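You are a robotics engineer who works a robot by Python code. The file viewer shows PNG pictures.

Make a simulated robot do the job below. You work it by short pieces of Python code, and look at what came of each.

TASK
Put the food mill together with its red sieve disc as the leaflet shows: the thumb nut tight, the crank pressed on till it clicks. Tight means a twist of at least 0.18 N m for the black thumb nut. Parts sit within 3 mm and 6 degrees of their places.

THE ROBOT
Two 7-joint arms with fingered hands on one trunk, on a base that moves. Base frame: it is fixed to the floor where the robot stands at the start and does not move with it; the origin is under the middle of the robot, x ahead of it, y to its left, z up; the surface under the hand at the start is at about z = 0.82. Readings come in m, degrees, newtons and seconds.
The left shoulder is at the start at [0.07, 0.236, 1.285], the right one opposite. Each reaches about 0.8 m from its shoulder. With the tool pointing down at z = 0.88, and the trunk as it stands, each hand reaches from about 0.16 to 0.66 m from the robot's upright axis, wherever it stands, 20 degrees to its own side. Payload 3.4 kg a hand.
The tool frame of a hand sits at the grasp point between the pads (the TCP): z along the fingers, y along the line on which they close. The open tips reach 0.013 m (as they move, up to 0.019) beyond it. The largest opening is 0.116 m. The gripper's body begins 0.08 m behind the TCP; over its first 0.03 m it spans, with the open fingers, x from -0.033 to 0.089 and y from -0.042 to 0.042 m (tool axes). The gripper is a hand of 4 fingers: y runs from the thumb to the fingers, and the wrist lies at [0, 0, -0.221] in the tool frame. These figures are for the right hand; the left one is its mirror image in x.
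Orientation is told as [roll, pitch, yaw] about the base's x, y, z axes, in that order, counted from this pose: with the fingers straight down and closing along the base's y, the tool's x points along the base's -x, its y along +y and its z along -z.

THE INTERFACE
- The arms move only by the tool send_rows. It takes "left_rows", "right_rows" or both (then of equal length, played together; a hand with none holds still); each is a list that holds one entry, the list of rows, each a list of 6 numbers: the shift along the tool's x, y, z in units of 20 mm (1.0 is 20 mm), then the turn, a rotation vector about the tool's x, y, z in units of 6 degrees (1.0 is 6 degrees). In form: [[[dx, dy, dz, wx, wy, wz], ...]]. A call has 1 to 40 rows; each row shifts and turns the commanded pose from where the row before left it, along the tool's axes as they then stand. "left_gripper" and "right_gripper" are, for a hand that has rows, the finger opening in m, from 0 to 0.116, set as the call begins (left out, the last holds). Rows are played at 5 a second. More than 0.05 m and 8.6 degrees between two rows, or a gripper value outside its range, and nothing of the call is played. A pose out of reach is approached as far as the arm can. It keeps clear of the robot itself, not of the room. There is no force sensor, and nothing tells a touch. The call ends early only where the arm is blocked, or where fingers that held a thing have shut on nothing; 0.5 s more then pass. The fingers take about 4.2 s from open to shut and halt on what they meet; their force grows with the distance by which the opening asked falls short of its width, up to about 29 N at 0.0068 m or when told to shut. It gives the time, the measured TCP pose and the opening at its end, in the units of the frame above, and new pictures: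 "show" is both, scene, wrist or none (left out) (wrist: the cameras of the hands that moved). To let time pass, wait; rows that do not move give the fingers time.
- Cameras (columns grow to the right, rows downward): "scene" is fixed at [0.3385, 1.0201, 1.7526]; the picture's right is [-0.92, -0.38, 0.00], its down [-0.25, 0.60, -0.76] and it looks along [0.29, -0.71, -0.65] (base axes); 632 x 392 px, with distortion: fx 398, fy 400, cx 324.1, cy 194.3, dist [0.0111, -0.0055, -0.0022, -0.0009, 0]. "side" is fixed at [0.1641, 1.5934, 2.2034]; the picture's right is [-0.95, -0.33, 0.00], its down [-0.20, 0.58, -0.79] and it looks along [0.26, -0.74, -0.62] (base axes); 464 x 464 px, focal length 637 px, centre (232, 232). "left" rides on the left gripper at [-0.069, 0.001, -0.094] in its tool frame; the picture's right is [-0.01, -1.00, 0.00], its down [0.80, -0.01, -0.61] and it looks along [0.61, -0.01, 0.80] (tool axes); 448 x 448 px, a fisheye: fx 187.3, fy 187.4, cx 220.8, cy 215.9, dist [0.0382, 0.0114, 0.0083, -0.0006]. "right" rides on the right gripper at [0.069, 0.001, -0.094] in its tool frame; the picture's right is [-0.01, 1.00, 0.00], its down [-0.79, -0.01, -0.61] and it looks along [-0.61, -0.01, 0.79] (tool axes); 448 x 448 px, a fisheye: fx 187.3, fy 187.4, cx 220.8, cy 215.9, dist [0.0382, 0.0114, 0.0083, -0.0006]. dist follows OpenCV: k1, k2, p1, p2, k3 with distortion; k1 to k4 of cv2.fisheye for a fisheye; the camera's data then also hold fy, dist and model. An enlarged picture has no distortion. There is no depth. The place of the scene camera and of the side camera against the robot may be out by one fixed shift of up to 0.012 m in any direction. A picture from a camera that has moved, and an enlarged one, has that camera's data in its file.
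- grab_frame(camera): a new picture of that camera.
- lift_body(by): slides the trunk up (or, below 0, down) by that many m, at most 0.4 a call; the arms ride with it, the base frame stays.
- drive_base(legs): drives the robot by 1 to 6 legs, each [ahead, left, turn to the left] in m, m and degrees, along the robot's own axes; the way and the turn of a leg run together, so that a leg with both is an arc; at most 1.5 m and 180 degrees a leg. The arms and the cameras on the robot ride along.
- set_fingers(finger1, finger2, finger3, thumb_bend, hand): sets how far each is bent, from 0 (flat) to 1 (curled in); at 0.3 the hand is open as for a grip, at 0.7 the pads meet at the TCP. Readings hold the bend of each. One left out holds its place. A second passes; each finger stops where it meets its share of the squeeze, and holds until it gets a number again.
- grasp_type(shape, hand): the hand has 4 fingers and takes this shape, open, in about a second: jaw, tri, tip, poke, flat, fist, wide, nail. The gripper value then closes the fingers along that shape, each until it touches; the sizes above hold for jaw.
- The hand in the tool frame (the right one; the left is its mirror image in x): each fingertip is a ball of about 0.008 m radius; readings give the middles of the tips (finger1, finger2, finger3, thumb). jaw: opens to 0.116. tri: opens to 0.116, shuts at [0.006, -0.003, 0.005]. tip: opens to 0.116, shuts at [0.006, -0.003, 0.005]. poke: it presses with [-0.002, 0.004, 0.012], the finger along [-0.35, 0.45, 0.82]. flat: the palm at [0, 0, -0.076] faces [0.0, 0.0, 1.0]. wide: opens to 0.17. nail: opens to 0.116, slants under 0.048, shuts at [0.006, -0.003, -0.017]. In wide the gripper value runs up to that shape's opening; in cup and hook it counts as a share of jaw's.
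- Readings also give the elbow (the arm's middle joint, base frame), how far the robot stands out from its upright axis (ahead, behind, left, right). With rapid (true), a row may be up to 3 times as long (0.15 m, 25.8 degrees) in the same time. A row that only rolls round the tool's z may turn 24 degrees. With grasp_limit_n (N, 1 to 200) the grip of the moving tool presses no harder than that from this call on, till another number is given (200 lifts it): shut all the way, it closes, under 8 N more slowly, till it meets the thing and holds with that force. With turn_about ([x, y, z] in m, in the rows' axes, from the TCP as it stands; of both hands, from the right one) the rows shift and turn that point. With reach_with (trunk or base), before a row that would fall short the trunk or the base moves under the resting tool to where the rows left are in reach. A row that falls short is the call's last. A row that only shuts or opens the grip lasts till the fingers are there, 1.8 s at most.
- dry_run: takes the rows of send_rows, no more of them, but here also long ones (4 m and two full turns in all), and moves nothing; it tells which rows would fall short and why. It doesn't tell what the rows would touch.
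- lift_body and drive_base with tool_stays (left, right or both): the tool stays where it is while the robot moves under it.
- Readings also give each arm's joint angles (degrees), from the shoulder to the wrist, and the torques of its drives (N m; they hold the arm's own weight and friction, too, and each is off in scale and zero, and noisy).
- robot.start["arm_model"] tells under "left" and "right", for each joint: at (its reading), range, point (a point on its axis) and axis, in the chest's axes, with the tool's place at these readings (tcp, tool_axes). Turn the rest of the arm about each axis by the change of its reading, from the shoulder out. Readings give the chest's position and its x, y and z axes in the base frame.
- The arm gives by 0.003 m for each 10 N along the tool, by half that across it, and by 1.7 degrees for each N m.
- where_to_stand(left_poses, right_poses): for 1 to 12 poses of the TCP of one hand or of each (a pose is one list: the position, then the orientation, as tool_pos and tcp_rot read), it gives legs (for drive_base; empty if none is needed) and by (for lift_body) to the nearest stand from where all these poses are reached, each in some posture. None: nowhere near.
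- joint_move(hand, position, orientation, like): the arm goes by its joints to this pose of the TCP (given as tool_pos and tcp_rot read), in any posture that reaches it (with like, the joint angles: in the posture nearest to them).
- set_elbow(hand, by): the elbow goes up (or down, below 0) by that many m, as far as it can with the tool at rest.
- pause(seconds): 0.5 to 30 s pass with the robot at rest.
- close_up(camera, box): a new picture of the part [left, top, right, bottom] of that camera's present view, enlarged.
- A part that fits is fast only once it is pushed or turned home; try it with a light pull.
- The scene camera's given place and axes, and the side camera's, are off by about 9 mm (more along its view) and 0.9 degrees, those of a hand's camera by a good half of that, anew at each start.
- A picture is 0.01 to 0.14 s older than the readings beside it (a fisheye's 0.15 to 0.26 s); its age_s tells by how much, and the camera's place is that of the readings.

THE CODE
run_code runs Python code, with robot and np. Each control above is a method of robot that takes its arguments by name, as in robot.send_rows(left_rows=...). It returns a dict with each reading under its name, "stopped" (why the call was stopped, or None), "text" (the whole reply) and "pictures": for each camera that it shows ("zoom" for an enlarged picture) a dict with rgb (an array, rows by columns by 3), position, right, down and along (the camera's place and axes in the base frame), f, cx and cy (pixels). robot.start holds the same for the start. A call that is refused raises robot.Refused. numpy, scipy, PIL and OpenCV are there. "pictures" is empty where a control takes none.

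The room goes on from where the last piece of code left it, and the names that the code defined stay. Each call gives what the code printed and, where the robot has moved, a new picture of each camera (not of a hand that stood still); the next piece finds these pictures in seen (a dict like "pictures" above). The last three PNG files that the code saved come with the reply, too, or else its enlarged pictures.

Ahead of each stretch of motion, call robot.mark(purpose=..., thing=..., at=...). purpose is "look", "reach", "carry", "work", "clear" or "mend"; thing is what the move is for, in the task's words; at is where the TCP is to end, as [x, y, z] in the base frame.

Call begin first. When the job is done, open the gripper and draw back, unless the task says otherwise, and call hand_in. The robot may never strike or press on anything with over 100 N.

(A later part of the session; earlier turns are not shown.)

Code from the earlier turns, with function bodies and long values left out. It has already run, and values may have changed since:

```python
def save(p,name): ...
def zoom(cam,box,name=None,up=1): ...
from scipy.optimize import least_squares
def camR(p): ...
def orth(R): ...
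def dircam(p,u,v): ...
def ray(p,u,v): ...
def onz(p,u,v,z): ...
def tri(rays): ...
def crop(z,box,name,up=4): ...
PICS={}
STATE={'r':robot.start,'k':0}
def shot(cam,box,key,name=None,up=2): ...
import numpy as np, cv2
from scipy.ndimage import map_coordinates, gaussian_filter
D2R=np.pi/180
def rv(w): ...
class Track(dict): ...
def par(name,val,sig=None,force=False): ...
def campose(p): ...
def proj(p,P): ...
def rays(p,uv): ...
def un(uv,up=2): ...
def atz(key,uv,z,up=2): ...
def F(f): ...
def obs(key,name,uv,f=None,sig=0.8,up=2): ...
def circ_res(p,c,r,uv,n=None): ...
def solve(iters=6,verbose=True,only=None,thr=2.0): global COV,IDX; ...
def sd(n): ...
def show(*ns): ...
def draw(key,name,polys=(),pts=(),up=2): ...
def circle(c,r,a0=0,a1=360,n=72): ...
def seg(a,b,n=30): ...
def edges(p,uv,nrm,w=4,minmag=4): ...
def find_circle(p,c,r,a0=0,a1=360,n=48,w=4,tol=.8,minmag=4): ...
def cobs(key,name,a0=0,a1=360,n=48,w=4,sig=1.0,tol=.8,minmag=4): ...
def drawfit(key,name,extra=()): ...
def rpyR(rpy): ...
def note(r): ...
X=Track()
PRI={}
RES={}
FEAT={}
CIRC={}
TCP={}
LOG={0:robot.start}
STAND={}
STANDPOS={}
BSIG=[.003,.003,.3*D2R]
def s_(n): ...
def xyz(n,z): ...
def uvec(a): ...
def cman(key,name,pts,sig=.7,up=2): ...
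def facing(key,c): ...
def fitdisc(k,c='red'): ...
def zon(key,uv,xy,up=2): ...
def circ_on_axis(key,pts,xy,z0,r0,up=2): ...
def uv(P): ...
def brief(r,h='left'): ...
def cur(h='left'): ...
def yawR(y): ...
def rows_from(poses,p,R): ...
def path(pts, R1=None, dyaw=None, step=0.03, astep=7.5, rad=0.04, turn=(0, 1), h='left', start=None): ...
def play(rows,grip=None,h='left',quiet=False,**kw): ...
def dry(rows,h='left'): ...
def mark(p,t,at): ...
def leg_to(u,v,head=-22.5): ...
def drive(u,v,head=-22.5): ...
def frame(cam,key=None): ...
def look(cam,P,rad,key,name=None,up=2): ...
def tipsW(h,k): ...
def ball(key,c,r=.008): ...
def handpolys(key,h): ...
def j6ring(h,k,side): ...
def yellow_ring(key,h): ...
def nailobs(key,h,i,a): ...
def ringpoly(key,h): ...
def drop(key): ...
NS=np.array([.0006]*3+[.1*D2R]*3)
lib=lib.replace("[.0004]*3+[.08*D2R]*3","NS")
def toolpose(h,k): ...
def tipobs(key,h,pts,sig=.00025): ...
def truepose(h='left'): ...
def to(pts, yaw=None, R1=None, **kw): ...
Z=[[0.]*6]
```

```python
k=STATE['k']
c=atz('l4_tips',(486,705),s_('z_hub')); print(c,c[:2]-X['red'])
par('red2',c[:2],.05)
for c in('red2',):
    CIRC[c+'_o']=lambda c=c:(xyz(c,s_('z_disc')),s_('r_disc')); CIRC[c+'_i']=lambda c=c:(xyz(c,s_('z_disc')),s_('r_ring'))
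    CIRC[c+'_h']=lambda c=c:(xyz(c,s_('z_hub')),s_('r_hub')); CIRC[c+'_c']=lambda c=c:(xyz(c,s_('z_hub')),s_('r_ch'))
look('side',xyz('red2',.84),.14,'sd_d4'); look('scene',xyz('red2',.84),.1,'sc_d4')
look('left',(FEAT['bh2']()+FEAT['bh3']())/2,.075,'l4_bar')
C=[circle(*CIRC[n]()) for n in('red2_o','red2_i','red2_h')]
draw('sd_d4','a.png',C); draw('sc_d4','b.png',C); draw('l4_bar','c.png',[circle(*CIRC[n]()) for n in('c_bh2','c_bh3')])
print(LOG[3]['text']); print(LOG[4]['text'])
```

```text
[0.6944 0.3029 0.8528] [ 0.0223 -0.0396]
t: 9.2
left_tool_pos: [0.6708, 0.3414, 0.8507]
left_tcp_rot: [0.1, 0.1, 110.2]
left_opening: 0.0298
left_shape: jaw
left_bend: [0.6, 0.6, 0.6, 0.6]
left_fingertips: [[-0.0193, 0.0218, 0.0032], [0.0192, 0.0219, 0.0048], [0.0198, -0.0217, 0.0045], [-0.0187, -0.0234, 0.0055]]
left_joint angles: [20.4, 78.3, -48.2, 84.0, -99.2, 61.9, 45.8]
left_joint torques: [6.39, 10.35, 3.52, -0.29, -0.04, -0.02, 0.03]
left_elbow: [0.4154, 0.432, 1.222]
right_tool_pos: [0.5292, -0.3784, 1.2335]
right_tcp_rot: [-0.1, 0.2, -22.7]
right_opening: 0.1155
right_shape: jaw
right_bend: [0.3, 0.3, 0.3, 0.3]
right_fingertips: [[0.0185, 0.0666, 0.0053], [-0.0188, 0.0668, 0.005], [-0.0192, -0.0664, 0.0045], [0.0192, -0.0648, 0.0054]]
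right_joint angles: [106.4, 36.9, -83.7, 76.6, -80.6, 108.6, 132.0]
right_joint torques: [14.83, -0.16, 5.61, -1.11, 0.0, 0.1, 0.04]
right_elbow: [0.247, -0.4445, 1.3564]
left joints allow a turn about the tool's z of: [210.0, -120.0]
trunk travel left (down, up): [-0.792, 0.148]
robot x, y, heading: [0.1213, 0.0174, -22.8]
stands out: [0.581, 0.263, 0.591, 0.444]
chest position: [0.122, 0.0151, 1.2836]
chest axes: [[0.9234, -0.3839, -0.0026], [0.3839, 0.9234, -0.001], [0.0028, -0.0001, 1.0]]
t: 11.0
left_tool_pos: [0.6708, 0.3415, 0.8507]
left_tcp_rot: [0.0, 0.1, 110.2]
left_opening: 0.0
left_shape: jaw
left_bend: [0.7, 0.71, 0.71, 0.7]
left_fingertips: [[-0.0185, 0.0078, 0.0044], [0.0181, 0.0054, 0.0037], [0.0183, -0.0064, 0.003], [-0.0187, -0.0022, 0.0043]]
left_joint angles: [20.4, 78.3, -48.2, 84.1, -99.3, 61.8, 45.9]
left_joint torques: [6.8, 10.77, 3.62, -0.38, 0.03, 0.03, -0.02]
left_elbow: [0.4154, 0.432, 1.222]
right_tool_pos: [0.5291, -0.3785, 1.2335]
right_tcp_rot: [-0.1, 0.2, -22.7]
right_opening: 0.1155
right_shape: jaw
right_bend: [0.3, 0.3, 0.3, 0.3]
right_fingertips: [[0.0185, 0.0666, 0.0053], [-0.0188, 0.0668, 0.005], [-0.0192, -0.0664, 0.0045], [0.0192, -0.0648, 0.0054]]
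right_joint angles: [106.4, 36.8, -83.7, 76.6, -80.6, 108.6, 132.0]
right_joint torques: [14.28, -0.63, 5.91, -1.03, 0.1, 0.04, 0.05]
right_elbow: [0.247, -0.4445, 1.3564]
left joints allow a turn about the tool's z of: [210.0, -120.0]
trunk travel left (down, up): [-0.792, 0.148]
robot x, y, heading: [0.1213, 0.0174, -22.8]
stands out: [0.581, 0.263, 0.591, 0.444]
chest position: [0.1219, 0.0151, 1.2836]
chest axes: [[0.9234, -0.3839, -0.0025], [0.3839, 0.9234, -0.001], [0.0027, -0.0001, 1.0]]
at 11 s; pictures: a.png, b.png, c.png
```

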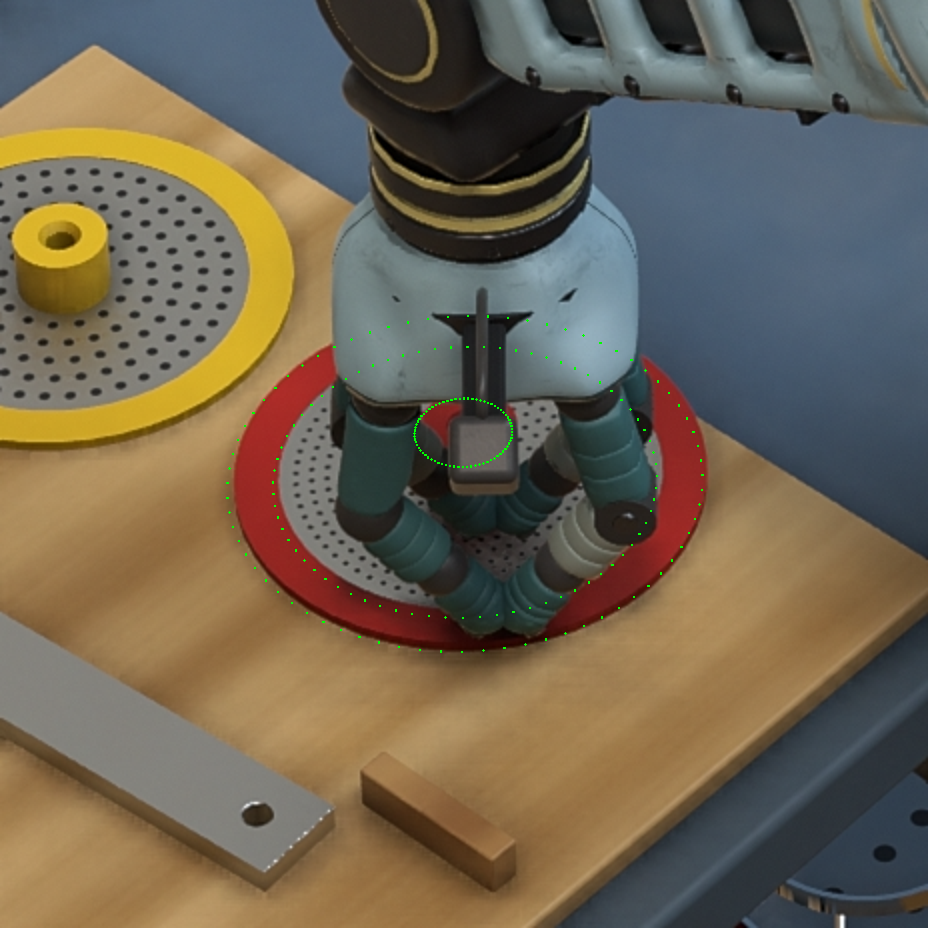

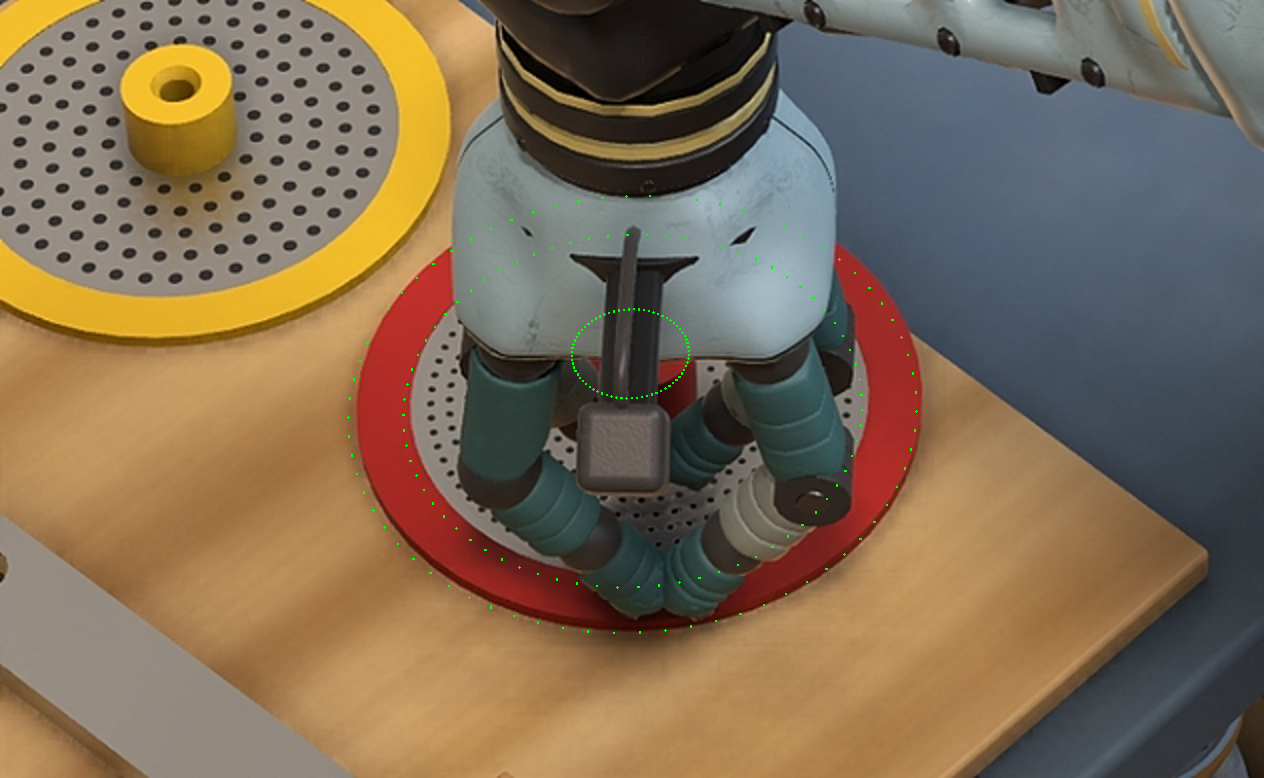

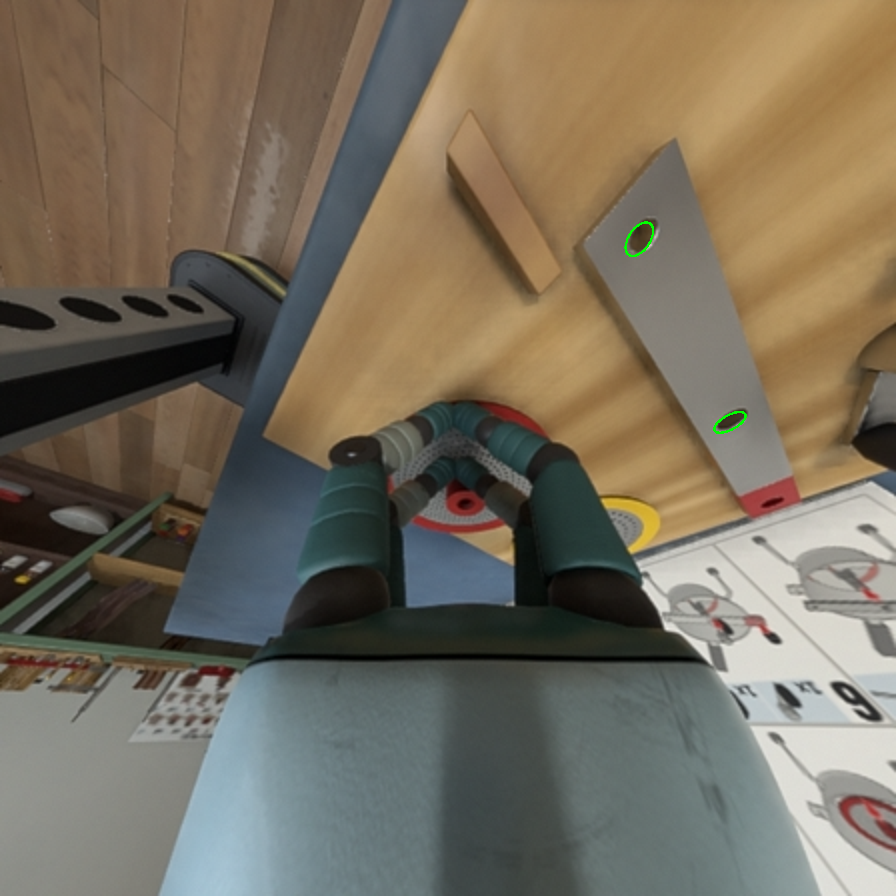

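```python
def frame_n(tx,ty): return rv([tx,ty,0])
def fit_body(obsl,x0,verbose=True):
    # obsl: (key, dz, r, pts(2x px)); body axis pose x=[x,y,z,tx,ty]
    def f(x):
        n=frame_n(x[3],x[4])[:,2]; return np.concatenate([circ_res(PICS[k],x[:3]+dz*n,r,e,n) for k,dz,r,e in obsl])
    s=least_squares(f,x0,x_scale=[.001,.001,.001,.01,.01],loss='soft_l1')
    if verbose: print('pos',s.x[:3],'tilt deg',s.x[3:]/D2R,'rms',np.sqrt((s.fun**2).mean()).round(2),len(s.fun))
    return s.x
def circ3(x,dz,r,a0=0,a1=360,n=72):
    R=frame_n(x[3],x[4]); return x[:3]+circle([0,0,dz],r,a0,a1,n)@R.T
def edge3(key,x,dz,r,a0=0,a1=360,n=48,w=3,minmag=6):
    p=PICS[key]; uv_=proj(p,circ3(x,dz,r,a0,a1,n)); t=proj(p,circ3(x,dz,r,a0+.1,a1+.1,n))-uv_; nr=np.stack([t[:,1],-t[:,0]],1); nr/=np.linalg.norm(nr,axis=1,keepdims=True)
    return (key,dz,r,edges(p,uv_,nr,w,minmag))
RD,RR,RH,HH=s_('r_disc'),s_('r_ring'),s_('r_hub'),s_('z_hub')-s_('z_disc'); print(RD,RR,RH,HH)
ol=[('sc_t4',0,RD,un([(213,215),(1002,200),(330,0),(600,511)])),('sc_t4',0,RR,un([(288,210),(928,200),(345,70),(470,425)])),
('l4_tips',HH,RH,un([(417,700),(490,747),(490,658),(552,712)])),('l4_tips',0,RD,un([(480,806),(300,765),(640,785)])),('l4_tips',0,RR,un([(480,778),(330,742),(620,760)])),
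('sd_d4',0,RD,un([(235,480),(706,470),(333,345)])),('sd_d4',0,RR,un([(279,478),(662,470)]))]
xd=fit_body(ol,np.r_[xyz('red2',.834),0,0]); t,R=truepose(); print('in tool',R.T@(xd[:3]-t),R.T@frame_n(*xd[3:])[:,2]); print(uv(xd[:3]),circ3(xd,-.003,RD)[:,2].min(),circ3(xd,-.003,RD)[:,2].max())
shot('left',[195,205,275,290],'l4_z','a.png'); look('right',xyz('red2',.84),.1,'r4_d','b.png')
```

```text
0.06842689319927996 0.05527920099705494 0.01398050600393132 0.018642432964432798
pos [0.6937 0.3    0.8337] tilt deg [ 2.1261 -2.1543] rms 2.34 23
in tool [ 0.046  -0.0073  0.0171] [ 0.0235  0.0481 -0.9986]
[0.5428 0.5259] 0.8270767007544433 0.8343027209579149
at 11 s; pictures: a.png, b.png
```

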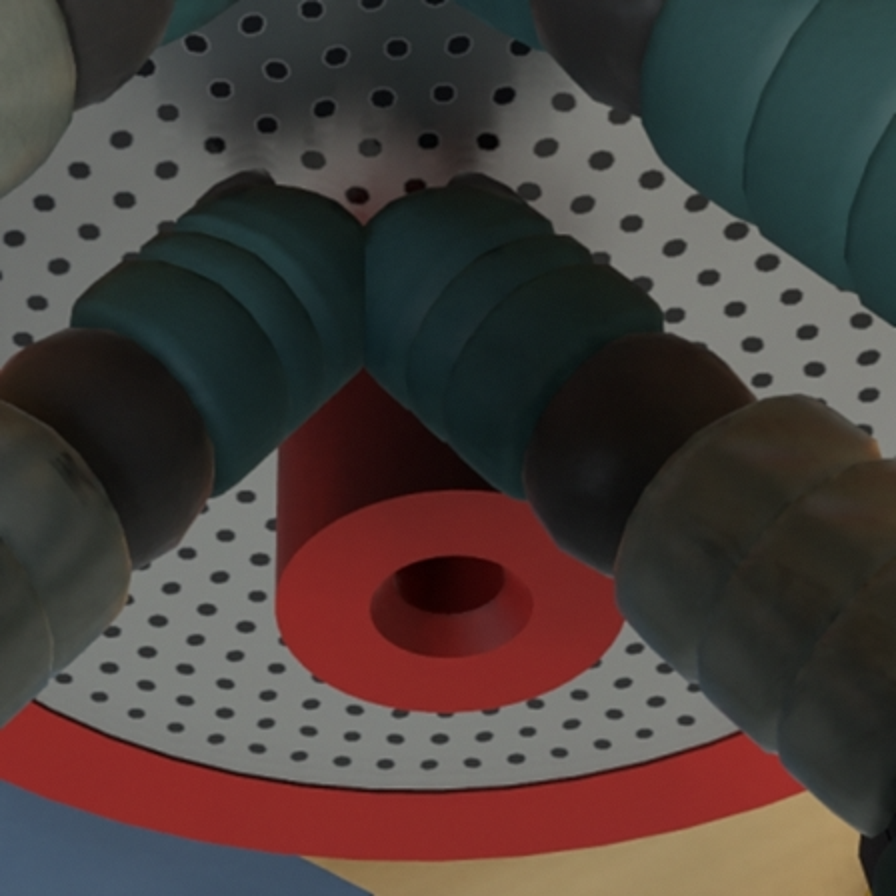

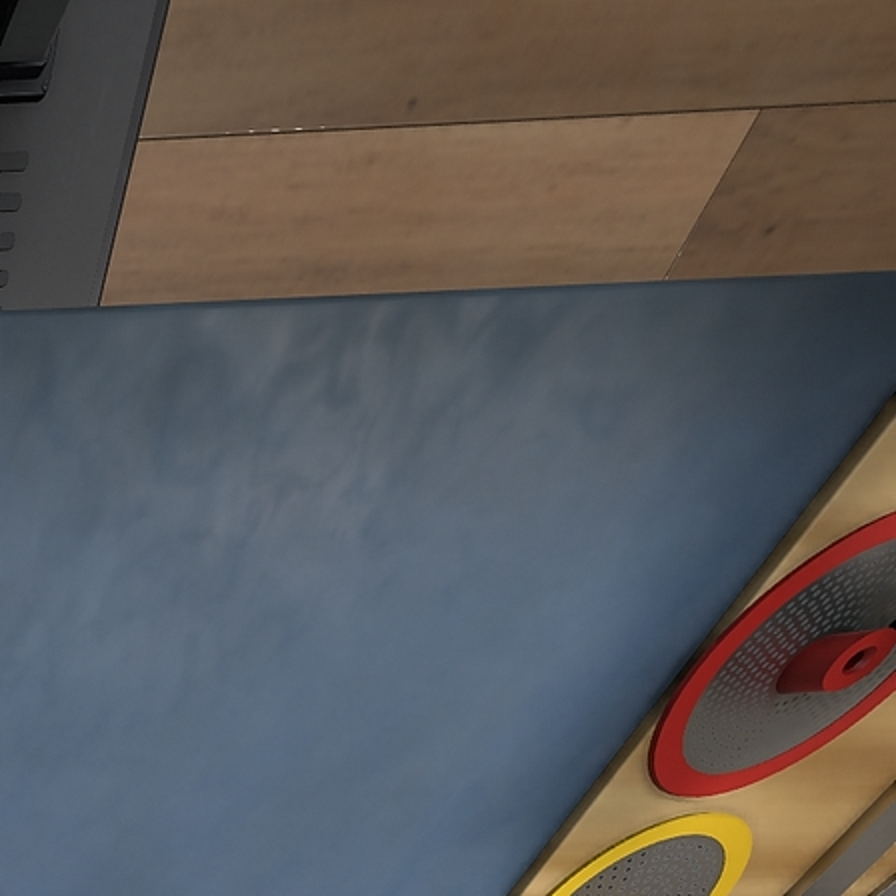

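```python
def red_edges(key,step=3):
    p=PICS[key]; im=gaussian_filter(p['rgb'].astype(float),(.7,.7,0)); a=(im[...,0]-im[...,1])/(im[...,0]+im[...,1]+10)
    big=cv2.resize(a,None,fx=4,fy=4,interpolation=cv2.INTER_LINEAR); cs,_=cv2.findContours((big>.36).astype(np.uint8),cv2.RETR_LIST,cv2.CHAIN_APPROX_NONE)
    return (np.concatenate([c[:,0] for c in cs if len(c)>100])[::4*step]+.5)/4-.5
for key in('sc_t4','sc_d4','sd_d4','r4_d','sc_t2','sc_disc'):
    e=red_edges(key); p=PICS[key]; c0=xyz('red2' if '4' in key else 'red',.8341)
    for r0 in(RR,RD):
        ee=e[np.abs(circ_res(p,c0,r0,e))<12]
        s=least_squares(lambda x: circ_res(p,c0+np.array([x[0],x[1],0])*1e-3,r0+x[2]*1e-3,ee),[0,0,0],loss='cauchy',f_scale=3); s=least_squares(lambda x: circ_res(p,c0+np.array([x[0],x[1],0])*1e-3,r0+x[2]*1e-3,ee),s.x,loss='cauchy',f_scale=.5)
        print(key,round(r0,4),s.x.round(2),len(ee),(np.abs(s.fun)<.7).sum())
C=[circ3(xd,0,RD),circ3(xd,0,RR),circ3(xd,HH,RH)]
draw('sc_t4','a.png',C); draw('r4_d','b.png',C); draw('l4_z','c.png',C)
```

```text
sc_t4 0.0553 [-0.39 -3.53  0.32] 150 107
sc_t4 0.0684 [-1.17 -1.46 -0.04] 281 140
sc_d4 0.0553 [-0.2  -3.47  0.37] 123 78
sc_d4 0.0684 [-0.92 -1.56 -0.11] 209 126
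sd_d4 0.0553 [-0.32 -3.51  0.67] 110 71
sd_d4 0.0684 [-0.91 -1.57 -0.15] 173 111
r4_d 0.0553 [-2.73 -1.1   0.48] 144 81
r4_d 0.0684 [-3.69 -4.32  0.06] 172 69
sc_t2 0.0553 [0.03 0.07 0.22] 166 145
sc_t2 0.0684 [ 0.06 -0.01 -0.14] 179 157
sc_disc 0.0553 [ 0.13 -0.04  0.24] 184 184
sc_disc 0.0684 [-0.43  0.88  0.6 ] 228 154
at 11 s; pictures: a.png, b.png, c.png
```

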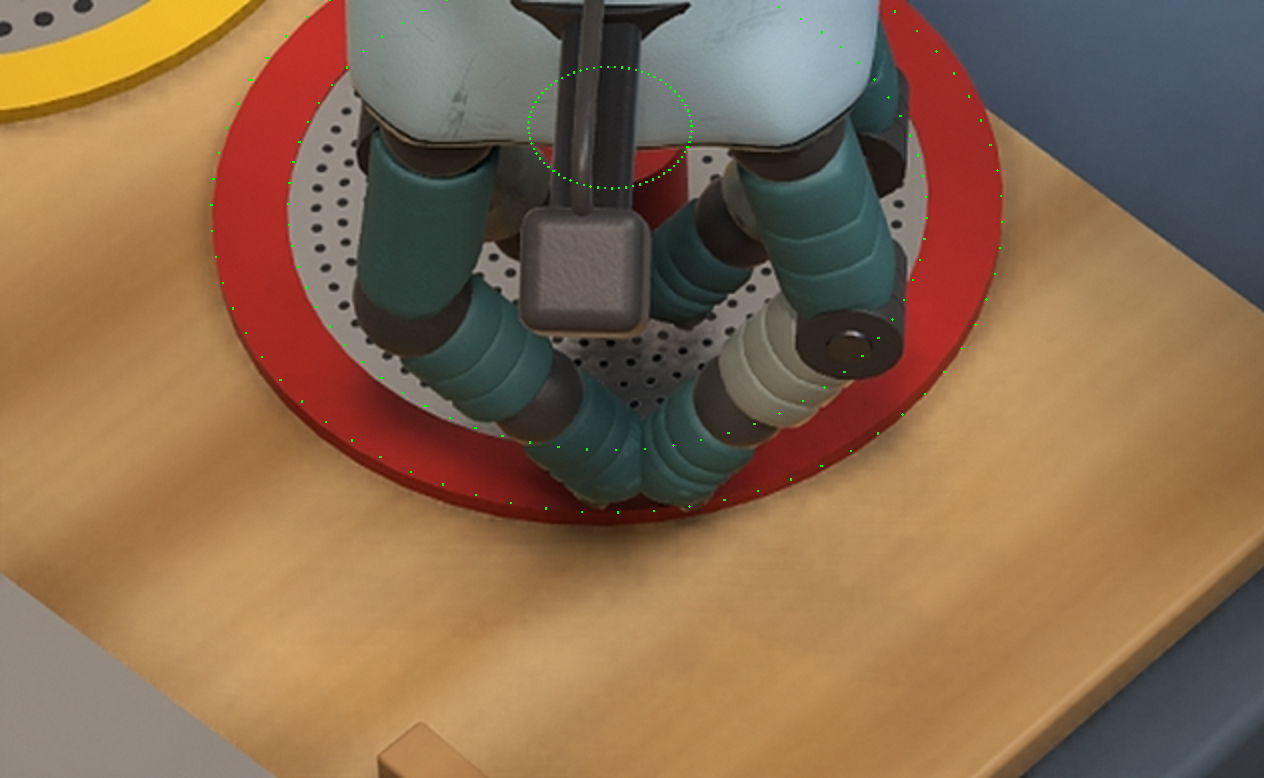

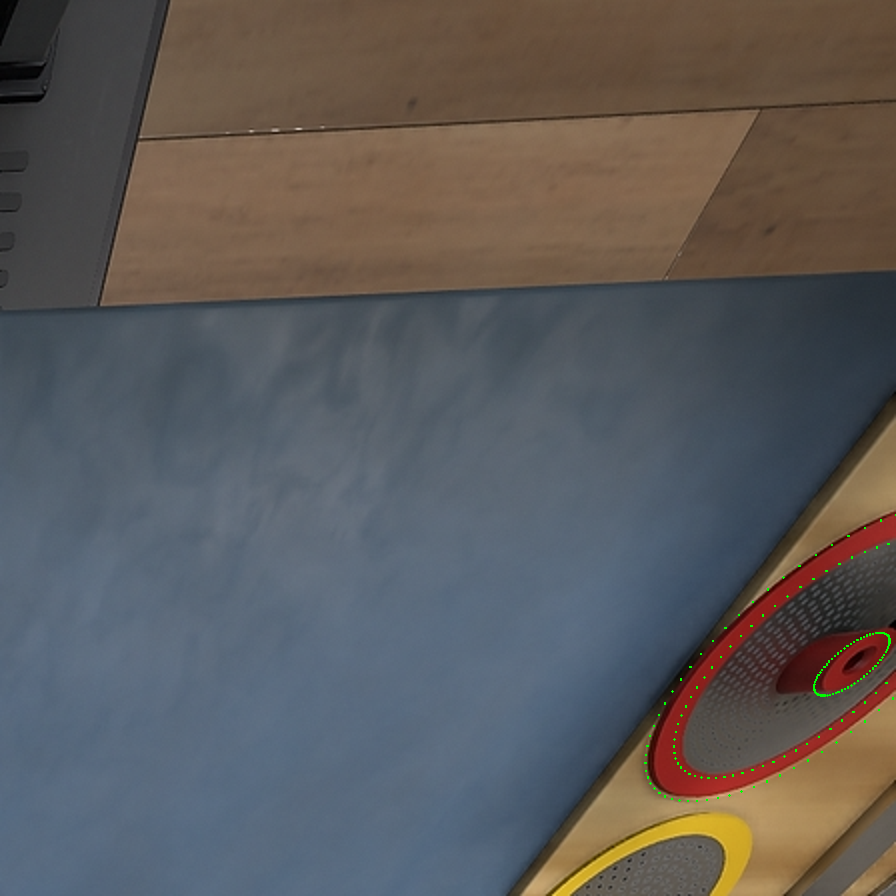

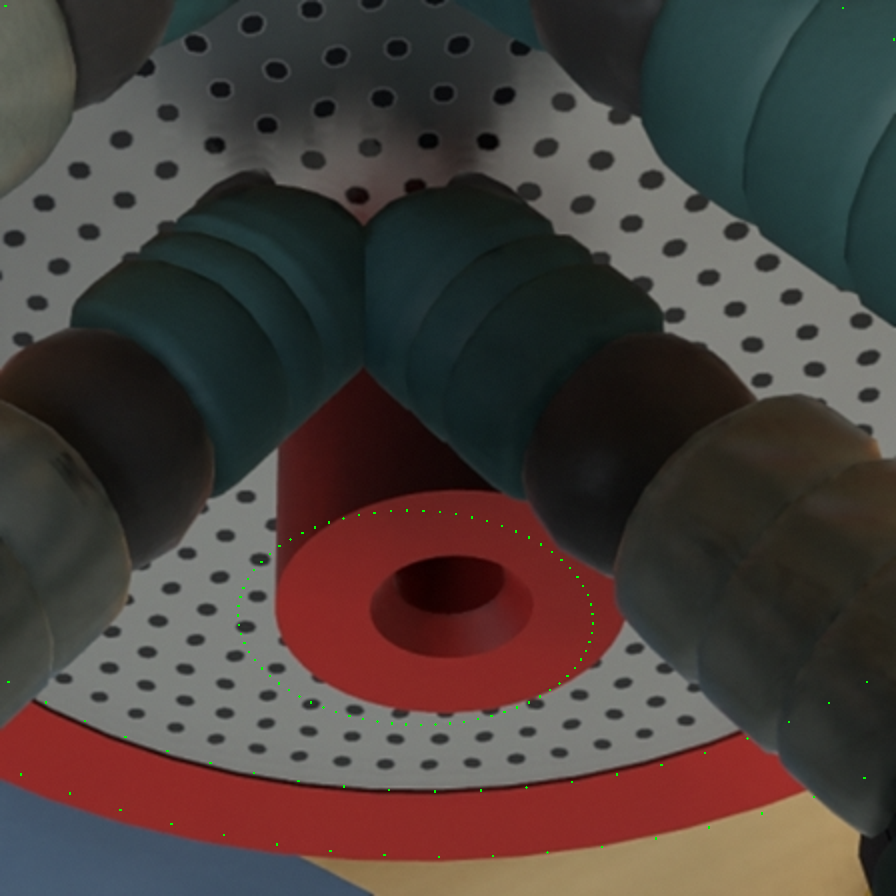

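```python
for key in('l1_disc','l2_disc','l2_tips','l4_tips','l4_z','l4_bar'):
    p=PICS[key]; t,R=TCP[('left',p['k'])]; print(key,R.T@(p['position']-t),R.T@p['along'],R.T@p['down'],p['f'],p['cx'],p['cy'],p['age_s'])
print(atz('l4_tips',(486,705),s_('z_hub')),atz('l4_z',(451,606),s_('z_hub')),atz('l4_bar',(465,503),s_('z_hub')))
print(atz('l2_tips',(444,180),s_('z_hub')),atz('l2_disc',(426,556),s_('z_hub')),X['red'])
shot('left',[300,35,430,265],'l4_bar2'); draw('l4_bar2','c.png',[circle(*CIRC[n]()) for n in('c_bh1','c_bh2','c_bh3')]+[X['bc3'][None],X['bc4'][None]])
shot('left',[180,160,275,255],'l4_z2'); draw('l4_z2','a.png',[ball('l4_z2',c,.0072) for c in tipsW('left',4)])
draw('l2_tips','b.png',[ball('l2_tips',c,.0072) for c in tipsW('left',2)]+[circle(*CIRC[n]()) for n in('red_o','red_h')])
```

```text
l1_disc [-0.0697 -0.0009 -0.0942] [ 0.6056 -0.0046  0.7959] [ 0.7957 -0.0072 -0.6055] 724.0 305.4 794.4 0.195
l2_disc [-0.0684  0.0021 -0.0916] [ 0.6066 -0.0062  0.795 ] [ 0.7951 -0.0072 -0.6066] 492.6 200.6 401.4 0.17
l2_tips [-0.0684  0.0021 -0.0916] [ 0.6066 -0.0062  0.795 ] [ 0.7951 -0.0072 -0.6066] 426.8 211.3 196.7 0.17
l4_tips [-0.0714 -0.     -0.0917] [ 0.6064 -0.0024  0.7952] [ 0.7951 -0.0053 -0.6063] 366.8 212.1 253.7 0.183
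l4_z [-0.0714 -0.     -0.0917] [ 0.6064 -0.0024  0.7952] [ 0.7951 -0.0053 -0.6063] 923.5 147.2 54.7 0.183
l4_bar [-0.0714 -0.     -0.0917] [ 0.6064 -0.0024  0.7952] [ 0.7951 -0.0053 -0.6063] 104.4 223.8 223.8 0.183
[0.6944 0.3029 0.8528] [0.6945 0.303  0.8528] [0.6935 0.304  0.8528]
[0.6721 0.3427 0.8528] [0.6721 0.3427 0.8528] [0.6721 0.3425]
at 11 s; pictures: c.png, a.png, b.png
```

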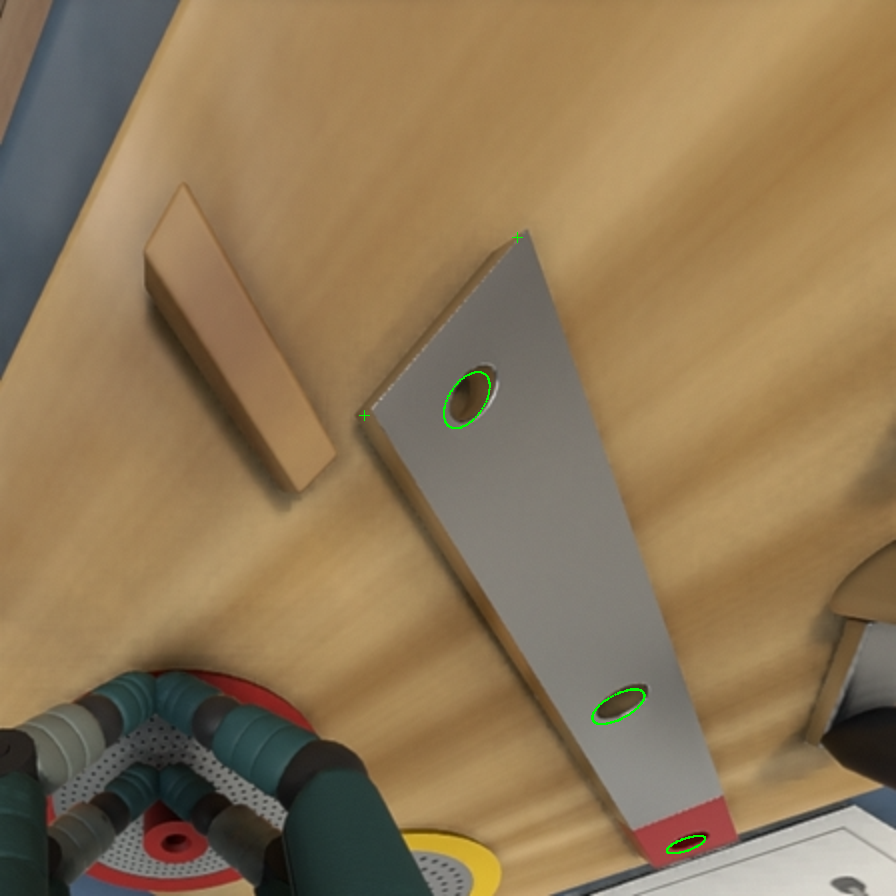

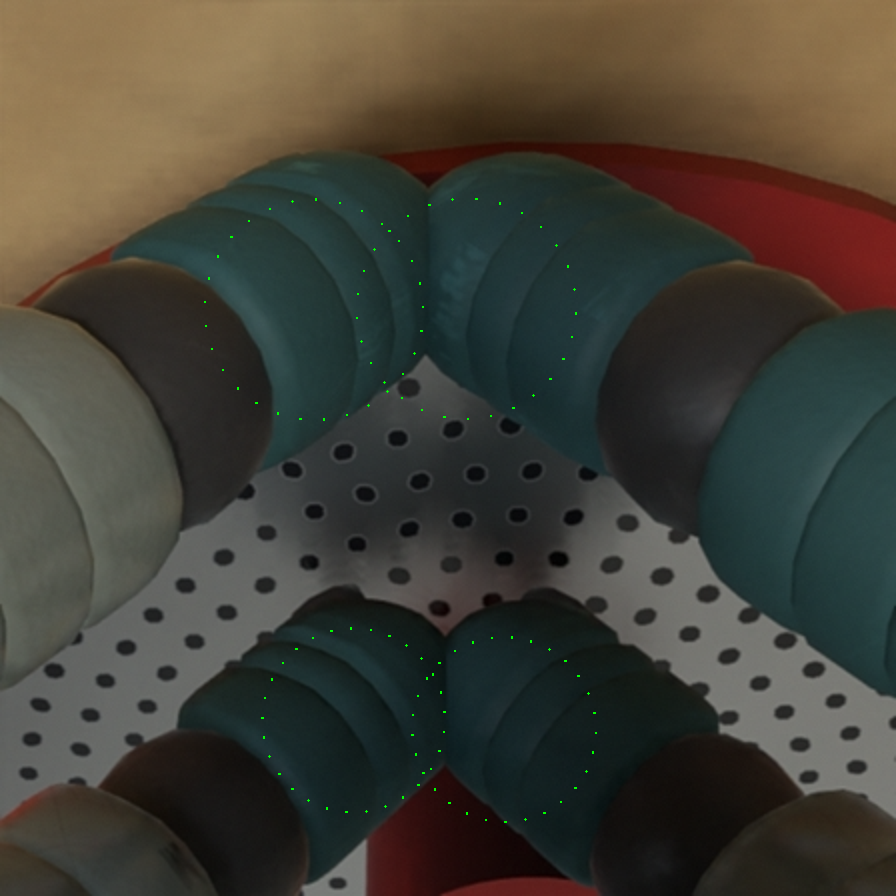

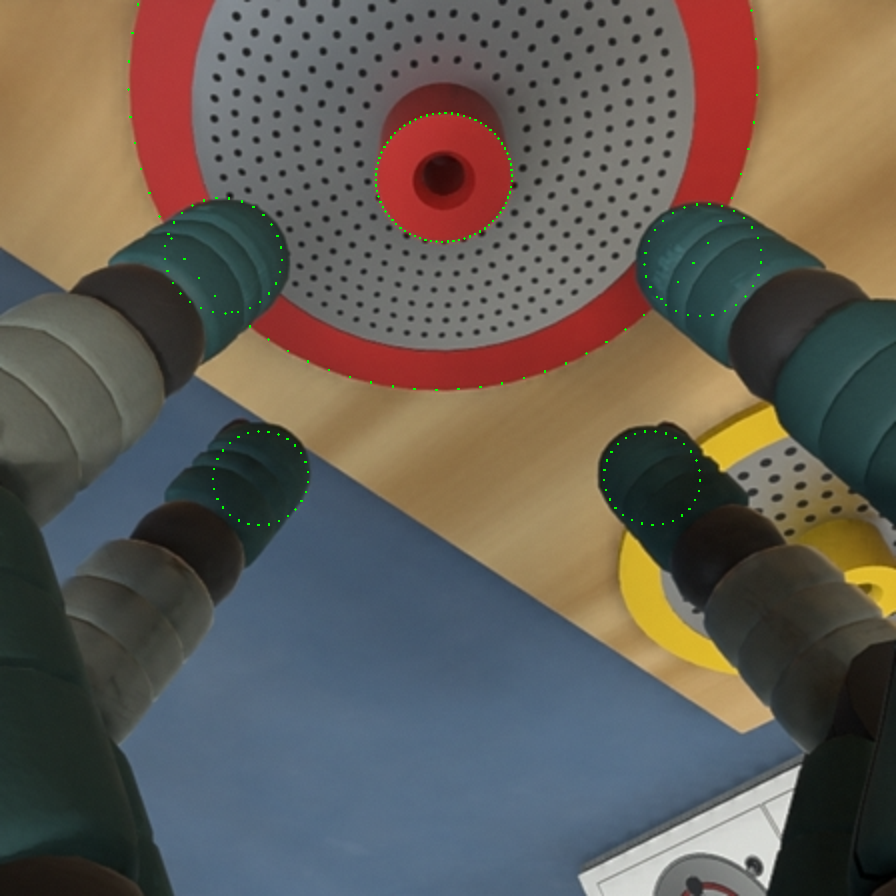

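```python
def mountR(sx):
    al=np.array([-sx*.6068,-.0065,.7948]); dn=np.array([-sx*.7948,-.0068,-.6068]); return orth(np.stack([np.cross(dn,al),dn,al],1))
MOUNT={'left':(np.array([-.069,.001,-.094]),mountR(-1)),'right':(np.array([.069,.001,-.094]),mountR(1))}
def campose(p):
    c=p['cam']; d=X['cam_'+c]
    if c in MOUNT:
        t,T=toolpose(c,p['k']); o=t+T@MOUNT[c][0]; R=T@MOUNT[c][1]
    else:
        if 'R' not in p: p['R']=orth(camR(p))
        R=p['R']; o=np.array(p['position'])
    return o+R@d[:3],R@rv(d[3:])
def camread(p):
    c=p['cam']
    if c not in MOUNT: return
    k=p['k']; o=np.array(p['position']); Rr=orth(camR(p))
    def f():
        t,T=TCP[(c,k)]; n='n_%s_%d'%(c,k); par(n,np.zeros(6),NS); e=X[n]; T=rv(e[3:])@T
        return np.r_[(t+e[:3]+T@MOUNT[c][0]-o)/.0012,cv2.Rodrigues(T@MOUNT[c][1]@Rr.T)[0].ravel()/(.1*D2R)]
    RES[('camread',c+str(k))]=f
def shot(cam,box,key,name=None,up=2):
    z=zoom(cam,box,name,up); z['cam']=cam; z['k']=STATE['k']; PICS[key]=z; camread(z); return z
for p in PICS.values(): camread(p)
NS=np.array([.0009]*3+[.1*D2R]*3)
for n in X:
    if n.startswith('n_'): PRI[n]=(np.zeros(6),NS)
for n,a in dict(bh3=(472,395),bh2=(622,704),bh1=(689,843),bc3=(528,230),bc4=(369,412)).items(): obs('l4_bar2',n,a)
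obs('l4_z','hub2',(451,606),lambda: xyz('red2',s_('z_hub')))
cman('sc_t4','red2_i',[(288,210),(928,200),(345,70),(470,425)])
solve(5,False)
print(cobs('l4_z','red2_h',w=4),cobs('l4_z','red2_c',w=3,n=24),cobs('sc_t4','red2_i',w=3),cobs('sd_d4','red2_i',w=3),cobs('r4_d','red2_i',w=4),[cobs('l4_bar2','c_bh%d'%i,n=16,w=2) for i in(1,2,3)])
tipobs('l4_z2','left',[(345,152),(520,153),(400,168),(455,168),(410,612),(480,612)])
solve(6); show('cam_left','cam_right','b_1','n_left_0','n_left_1','n_left_2','n_left_4','n_right_0','n_right_1','red2','z_hub','z_disc','bowl','z_rim','z_seat','L','wr','r_tip')
t,R=truepose(); print(t,R.T@(xyz('red2',.845)-t),R.T@(xyz('red',.845)-t))
drawfit('l4_z','a.png',[ball('l4_z',c,.0075) for c in tipsW('left',4)])
```

```text
30 23 18 22 33 [16, 16, 16]
chi2 275.4 n 1656 big: [(('sd_bowl', 'gl2'), 2.0), (('r0_crank', 'shaft'), 2.3), (('r1_bowl', 'pin'), 2.3), (('l2_bar', 'crank'), 2.1)]
cam_left [-0.004  -0.0029 -0.0015 -0.0025 -0.0054 -0.0001] +- [0.0002 0.0002 0.0004 0.0012 0.0012 0.0012]
cam_right [-0.0001 -0.0071  0.0063 -0.0022 -0.012   0.0007] +- [0.0011 0.0006 0.0006 0.0015 0.0013 0.0012]
b_1 [ 0.0006 -0.0012  0.0013] +- [0.0007 0.001  0.0014]
n_left_0 [-0.0001 -0.0004 -0.0002  0.0009  0.     -0.0002] +- [0.0007 0.0006 0.0006 0.0012 0.0011 0.0012]
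n_left_1 [ 0.0003 -0.0001  0.0001  0.0009 -0.0005 -0.0004] +- [0.0005 0.0005 0.0004 0.001  0.0009 0.0009]
n_left_2 [-0.0005 -0.0011 -0.0012  0.0003  0.0004  0.0009] +- [0.0004 0.0004 0.0004 0.001  0.0008 0.0008]
n_left_4 [-0.0003  0.0015 -0.0001  0.      0.0009 -0.0027] +- [0.0004 0.0004 0.0005 0.0011 0.0009 0.0009]
n_right_0 [-0.     -0.0004 -0.     -0.0006  0.0002 -0.0006] +- [0.0006 0.0006 0.0005 0.001  0.0009 0.0011]
n_right_1 [ 0.0003 -0.0005 -0.0003  0.0011 -0.0018  0.0017] +- [0.0006 0.0006 0.0005 0.001  0.0009 0.0011]
red2 [0.6944 0.3001] +- [0.0007 0.0009]
z_hub [0.8522] +- [0.0006]
z_disc [0.8334] +- [0.0007]
bowl [ 0.5786 -0.3456  1.0684] +- [0.0009 0.0012 0.0026]
z_rim [0.9799] +- [0.0007]
z_seat [0.8953] +- [0.0011]
L [0.12] +- [0.0002]
wr [0.0337 0.0002 0.    ] +- [0.0004 0.0004 0.0003]
r_tip [0.0073] +- [0.0001]
[0.6706 0.3425 0.8506] [ 0.048  -0.0077  0.0057] [-0.0001 -0.002   0.0056]
at 11 s; pictures: a.png
```

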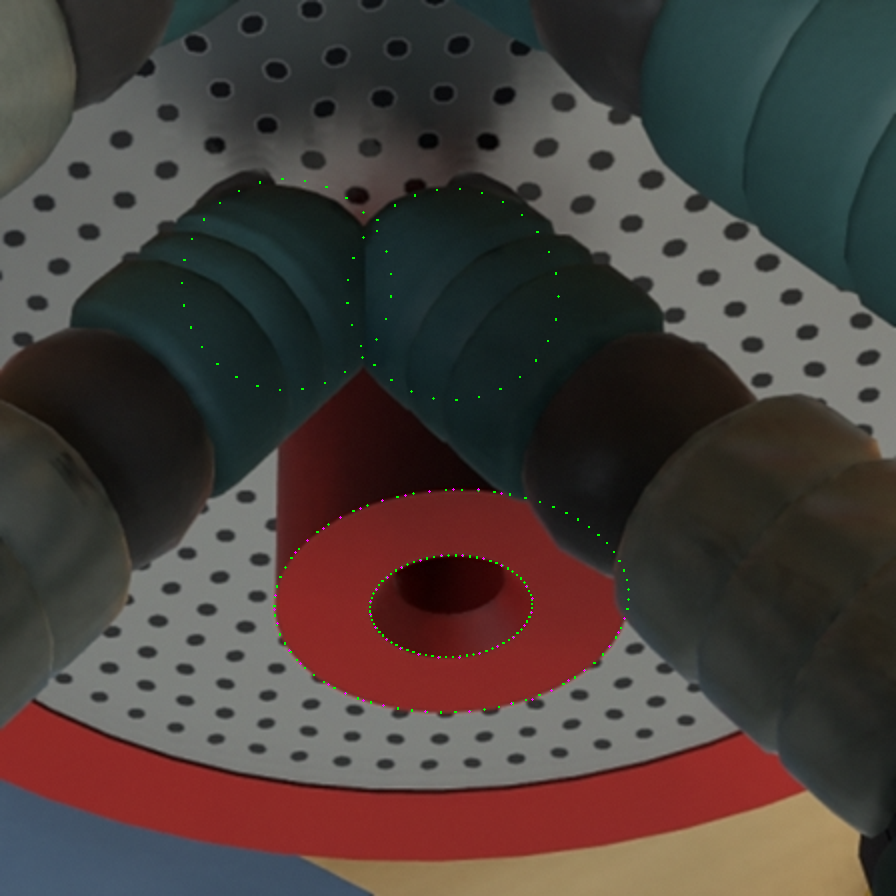

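```python
PIN=np.array([-.019,0,.005])
def tcp_for(P,yaw,off=PIN): return np.array(P)-yawR(yaw)@off
g=tcp_for(xyz('red2',.8445),110); mark('mend','red sieve disc',g)
t,R=truepose()
r=play(to([t+[0,0,.035],g+[0,0,.04]],110,rad=.025,step=.025),quiet=True)
r=note(robot.grasp_type(shape='tip',hand='left')); brief(r)
```

```text
t 13.5 stop None pos [0.7023 0.2825 0.8888] rot [-0.1, 0.0, 110.1] open 0.1154 base [0.1213, 0.0174, -22.8] chest z 1.2836
  q [30.0, 70.7, -45.8, 84.7, -105.9, 74.6, 51.6] tau [8.64, 8.96, 3.92, 0.49, 0.03, 0.03, -0.04] elbow [0.4377, 0.4093, 1.2]
  tips [[-0.019, 0.0631, 0.0061], [0.0188, 0.0631, 0.0065], [0.0189, -0.0615, 0.0061], [-0.0188, -0.0631, 0.0059]] [0.32, 0.33, 0.33, 0.29]
at 13 s; pictures: scene, left, side
```

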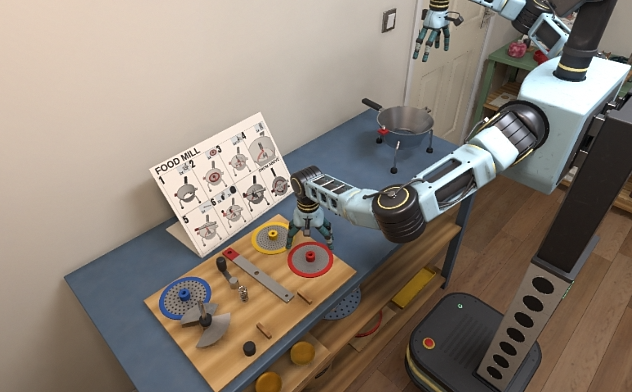

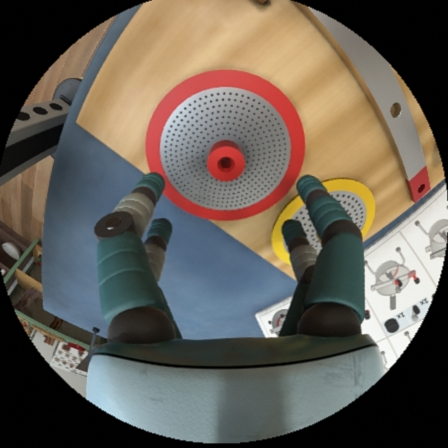

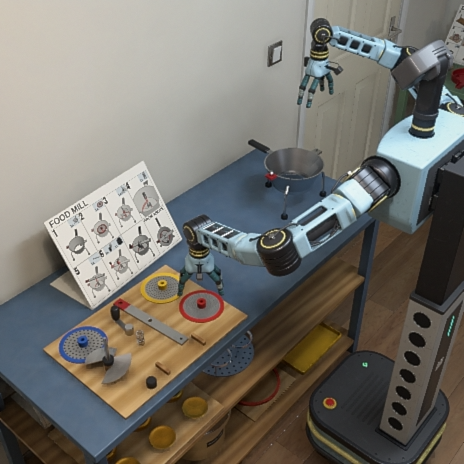

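```python
def best_shift(p,uv_,nr,W=14):
    if 'g' not in p: p['g']=gaussian_filter(p['rgb'].astype(float),(0.8,0.8,0))
    g=gaussian_filter(p['g'],(1,1,0)); gy,gx=np.gradient(g,axis=(0,1)); H_,W_=g.shape[:2]; best=(-1,0,0)
    for du in range(-W,W+1):
        for dv in range(-W,W+1):
            q=np.round(uv_+[du,dv]).astype(int); ok=(q[:,0]>=0)&(q[:,0]<W_)&(q[:,1]>=0)&(q[:,1]<H_); q=q[ok]
            m=np.linalg.norm(gx[q[:,1],q[:,0]]*nr[ok,:1]+gy[q[:,1],q[:,0]]*nr[ok,1:],axis=1); s=np.minimum(m,15).sum()
            if s>best[0]: best=(s,du,dv)
    return np.array(best[1:],float)
def curve(p,P,P2):
    a=proj(p,P); t=proj(p,P2)-a; nr=np.stack([t[:,1],-t[:,0]],1); return a,nr/np.linalg.norm(nr,axis=1,keepdims=True)
def coarse(key,names,W=14):
    p=PICS[key]; cs=[curve(p,circle(*CIRC[n]()),circle(*CIRC[n](),.1,360.1)) for n in names]
    s=best_shift(p,np.concatenate([c[0] for c in cs]),np.concatenate([c[1] for c in cs]),W); u=proj(p,CIRC[names[0]]()[0])[0]+s
    RES[(key,'coarse')]=lambda:(proj(p,CIRC[names[0]]()[0])[0]-u)/.5
    solve(3,False,only=['n_%s_%d'%(p['cam'],p['k']),'b_%d'%STAND[p['k']]] if False else ['n_%s_%d'%(p['cam'],p['k'])]); del RES[(key,'coarse')]; return s
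look('left',xyz('red2',.835),.075,'l6_disc'); print(coarse('l6_disc',['red2_i','red2_o','red2_h']),fitdisc('l6_disc','red2'),cobs('l6_disc','red2_h',w=2))
look('scene',xyz('red2',.84),.08,'sc_d6'); print(fitdisc('sc_d6','red2'))
solve(4); show('n_left_6','red2','z_disc','cam_left'); t,R=truepose(); print(t,R.T@(xyz('red2',.8445)-t))
g=tcp_for(xyz('red2',.8442),110)
r=play(to([g],110,step=.006),.045)
shot('left',[130,110,320,300],'l7_tips'); draw('l7_tips','a.png',[ball('l7_tips',c) for c in tipsW('left',STATE['k'])]+[circle(*CIRC[n]()) for n in('red2_o','red2_h')])
```

```text
[1. 0.] [28, 48, 12, 16] 42
[29, 48, 10, 15]
chi2 290.4 n 1898 big: [(('sd_bowl', 'gl2'), 2.0), (('r0_crank', 'shaft'), 2.4), (('r1_bowl', 'pin'), 2.3), (('l2_bar', 'crank'), 2.2)]
n_left_6 [ 0.     -0.0002  0.0001 -0.0007  0.0019 -0.0007] +- [0.0004 0.0004 0.0004 0.0011 0.0011 0.0012]
red2 [0.6945 0.3001] +- [0.0007 0.0009]
z_disc [0.8332] +- [0.0006]
cam_left [-0.004  -0.0029 -0.0015 -0.0029 -0.0054 -0.0003] +- [0.0002 0.0002 0.0004 0.0011 0.0011 0.0011]
[0.7026 0.2818 0.8889] [-0.0199  0.0013  0.0444]
t 15.5 stop None pos [0.7002 0.2826 0.8497] rot [-0.1, 0.0, 110.1] open 0.0451 base [0.1213, 0.0174, -22.8] chest z 1.2836
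  q [28.4, 66.6, -47.5, 79.7, -108.2, 70.5, 50.2] tau [8.14, 8.5, 3.69, 0.94, -0.05, -0.06, 0.04] elbow [0.4364, 0.3988, 1.1834]
  tips [[-0.0192, 0.0312, 0.0048], [0.0185, 0.0312, 0.0051], [0.0193, -0.0296, 0.0051], [-0.0193, -0.0315, 0.0042]] [0.54, 0.54, 0.55, 0.54]
at 15 s; pictures: scene, left, side, a.png
```

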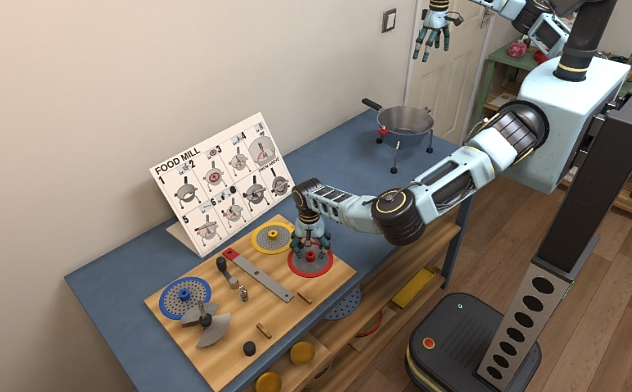

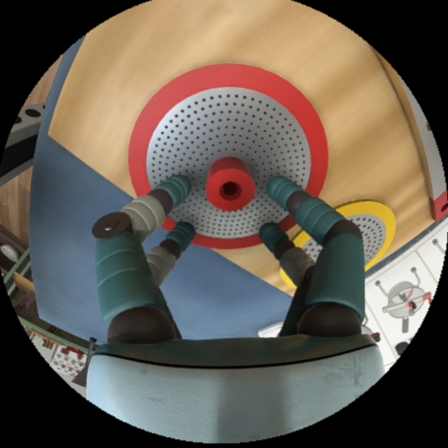

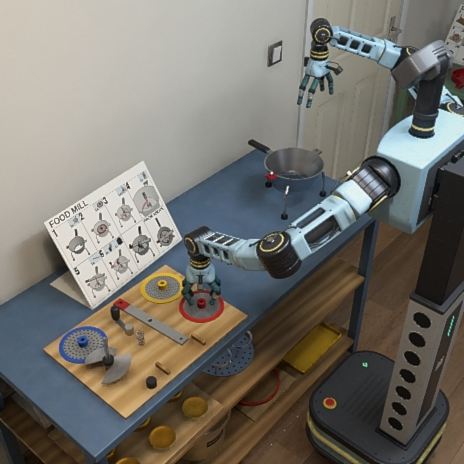

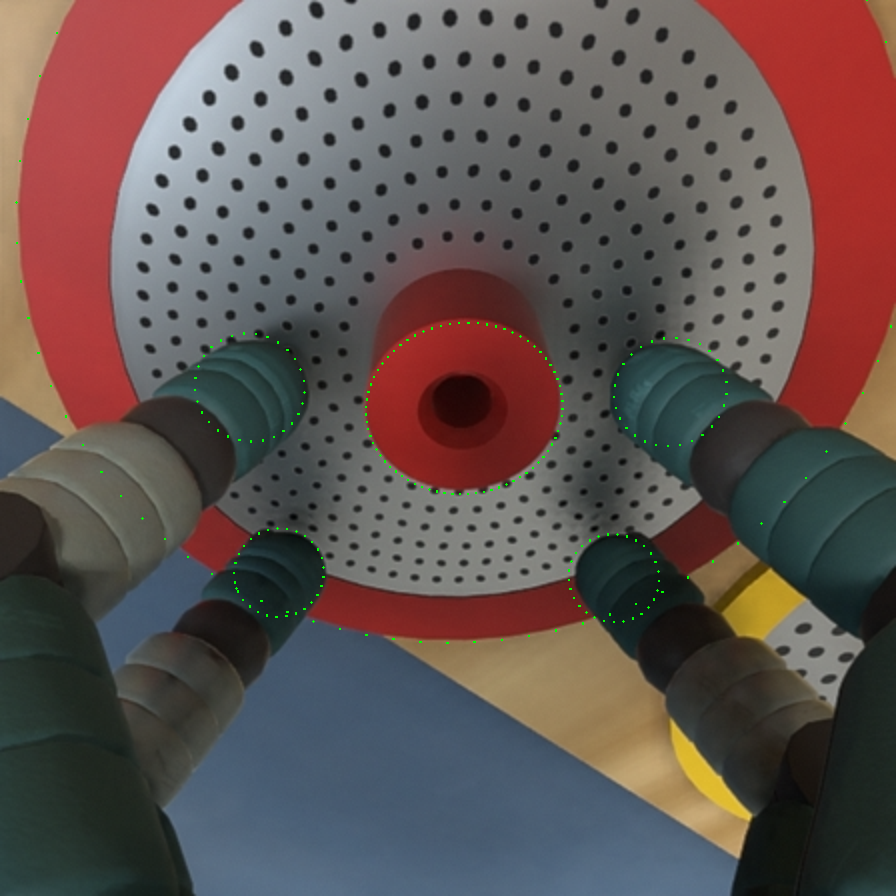

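```python
print(coarse('l7_tips',['red2_i','red2_o','red2_h']),fitdisc('l7_tips','red2'),cobs('l7_tips','red2_h',w=2))
solve(3,False); t,R=truepose(); print(t,R.T@(xyz('red2',.8442)-t))
r=play(Z,0,grasp_limit_n=18)
shot('left',[130,110,320,300],'l8_tips'); draw('l8_tips','a.png',[ball('l8_tips',c) for c in tipsW('left',STATE['k'])]+[circle(*CIRC[n]()) for n in('red2_o','red2_h')])
```

```text
[ 0. -2.] [15, 23, 12, 13] 47
[0.701  0.2818 0.8502] [-0.0191 -0.0004  0.0059]
t 18.1 stop None pos [0.6997 0.2825 0.8497] rot [0.4, -0.4, 109.4] open 0.0154 base [0.1213, 0.0174, -22.8] chest z 1.2836
  q [28.7, 66.3, -47.7, 79.6, -108.6, 71.0, 50.0] tau [9.36, 8.41, 3.59, 0.45, -0.06, 0.11, -0.04] elbow [0.4401, 0.3982, 1.1832]
  tips [[-0.019, 0.0197, 0.0036], [0.0182, 0.0052, 0.0022], [0.0186, -0.0054, 0.0035], [-0.0184, -0.0161, 0.0036]] [0.62, 0.72, 0.72, 0.63]
at 18 s; pictures: scene, left, side, a.png
```

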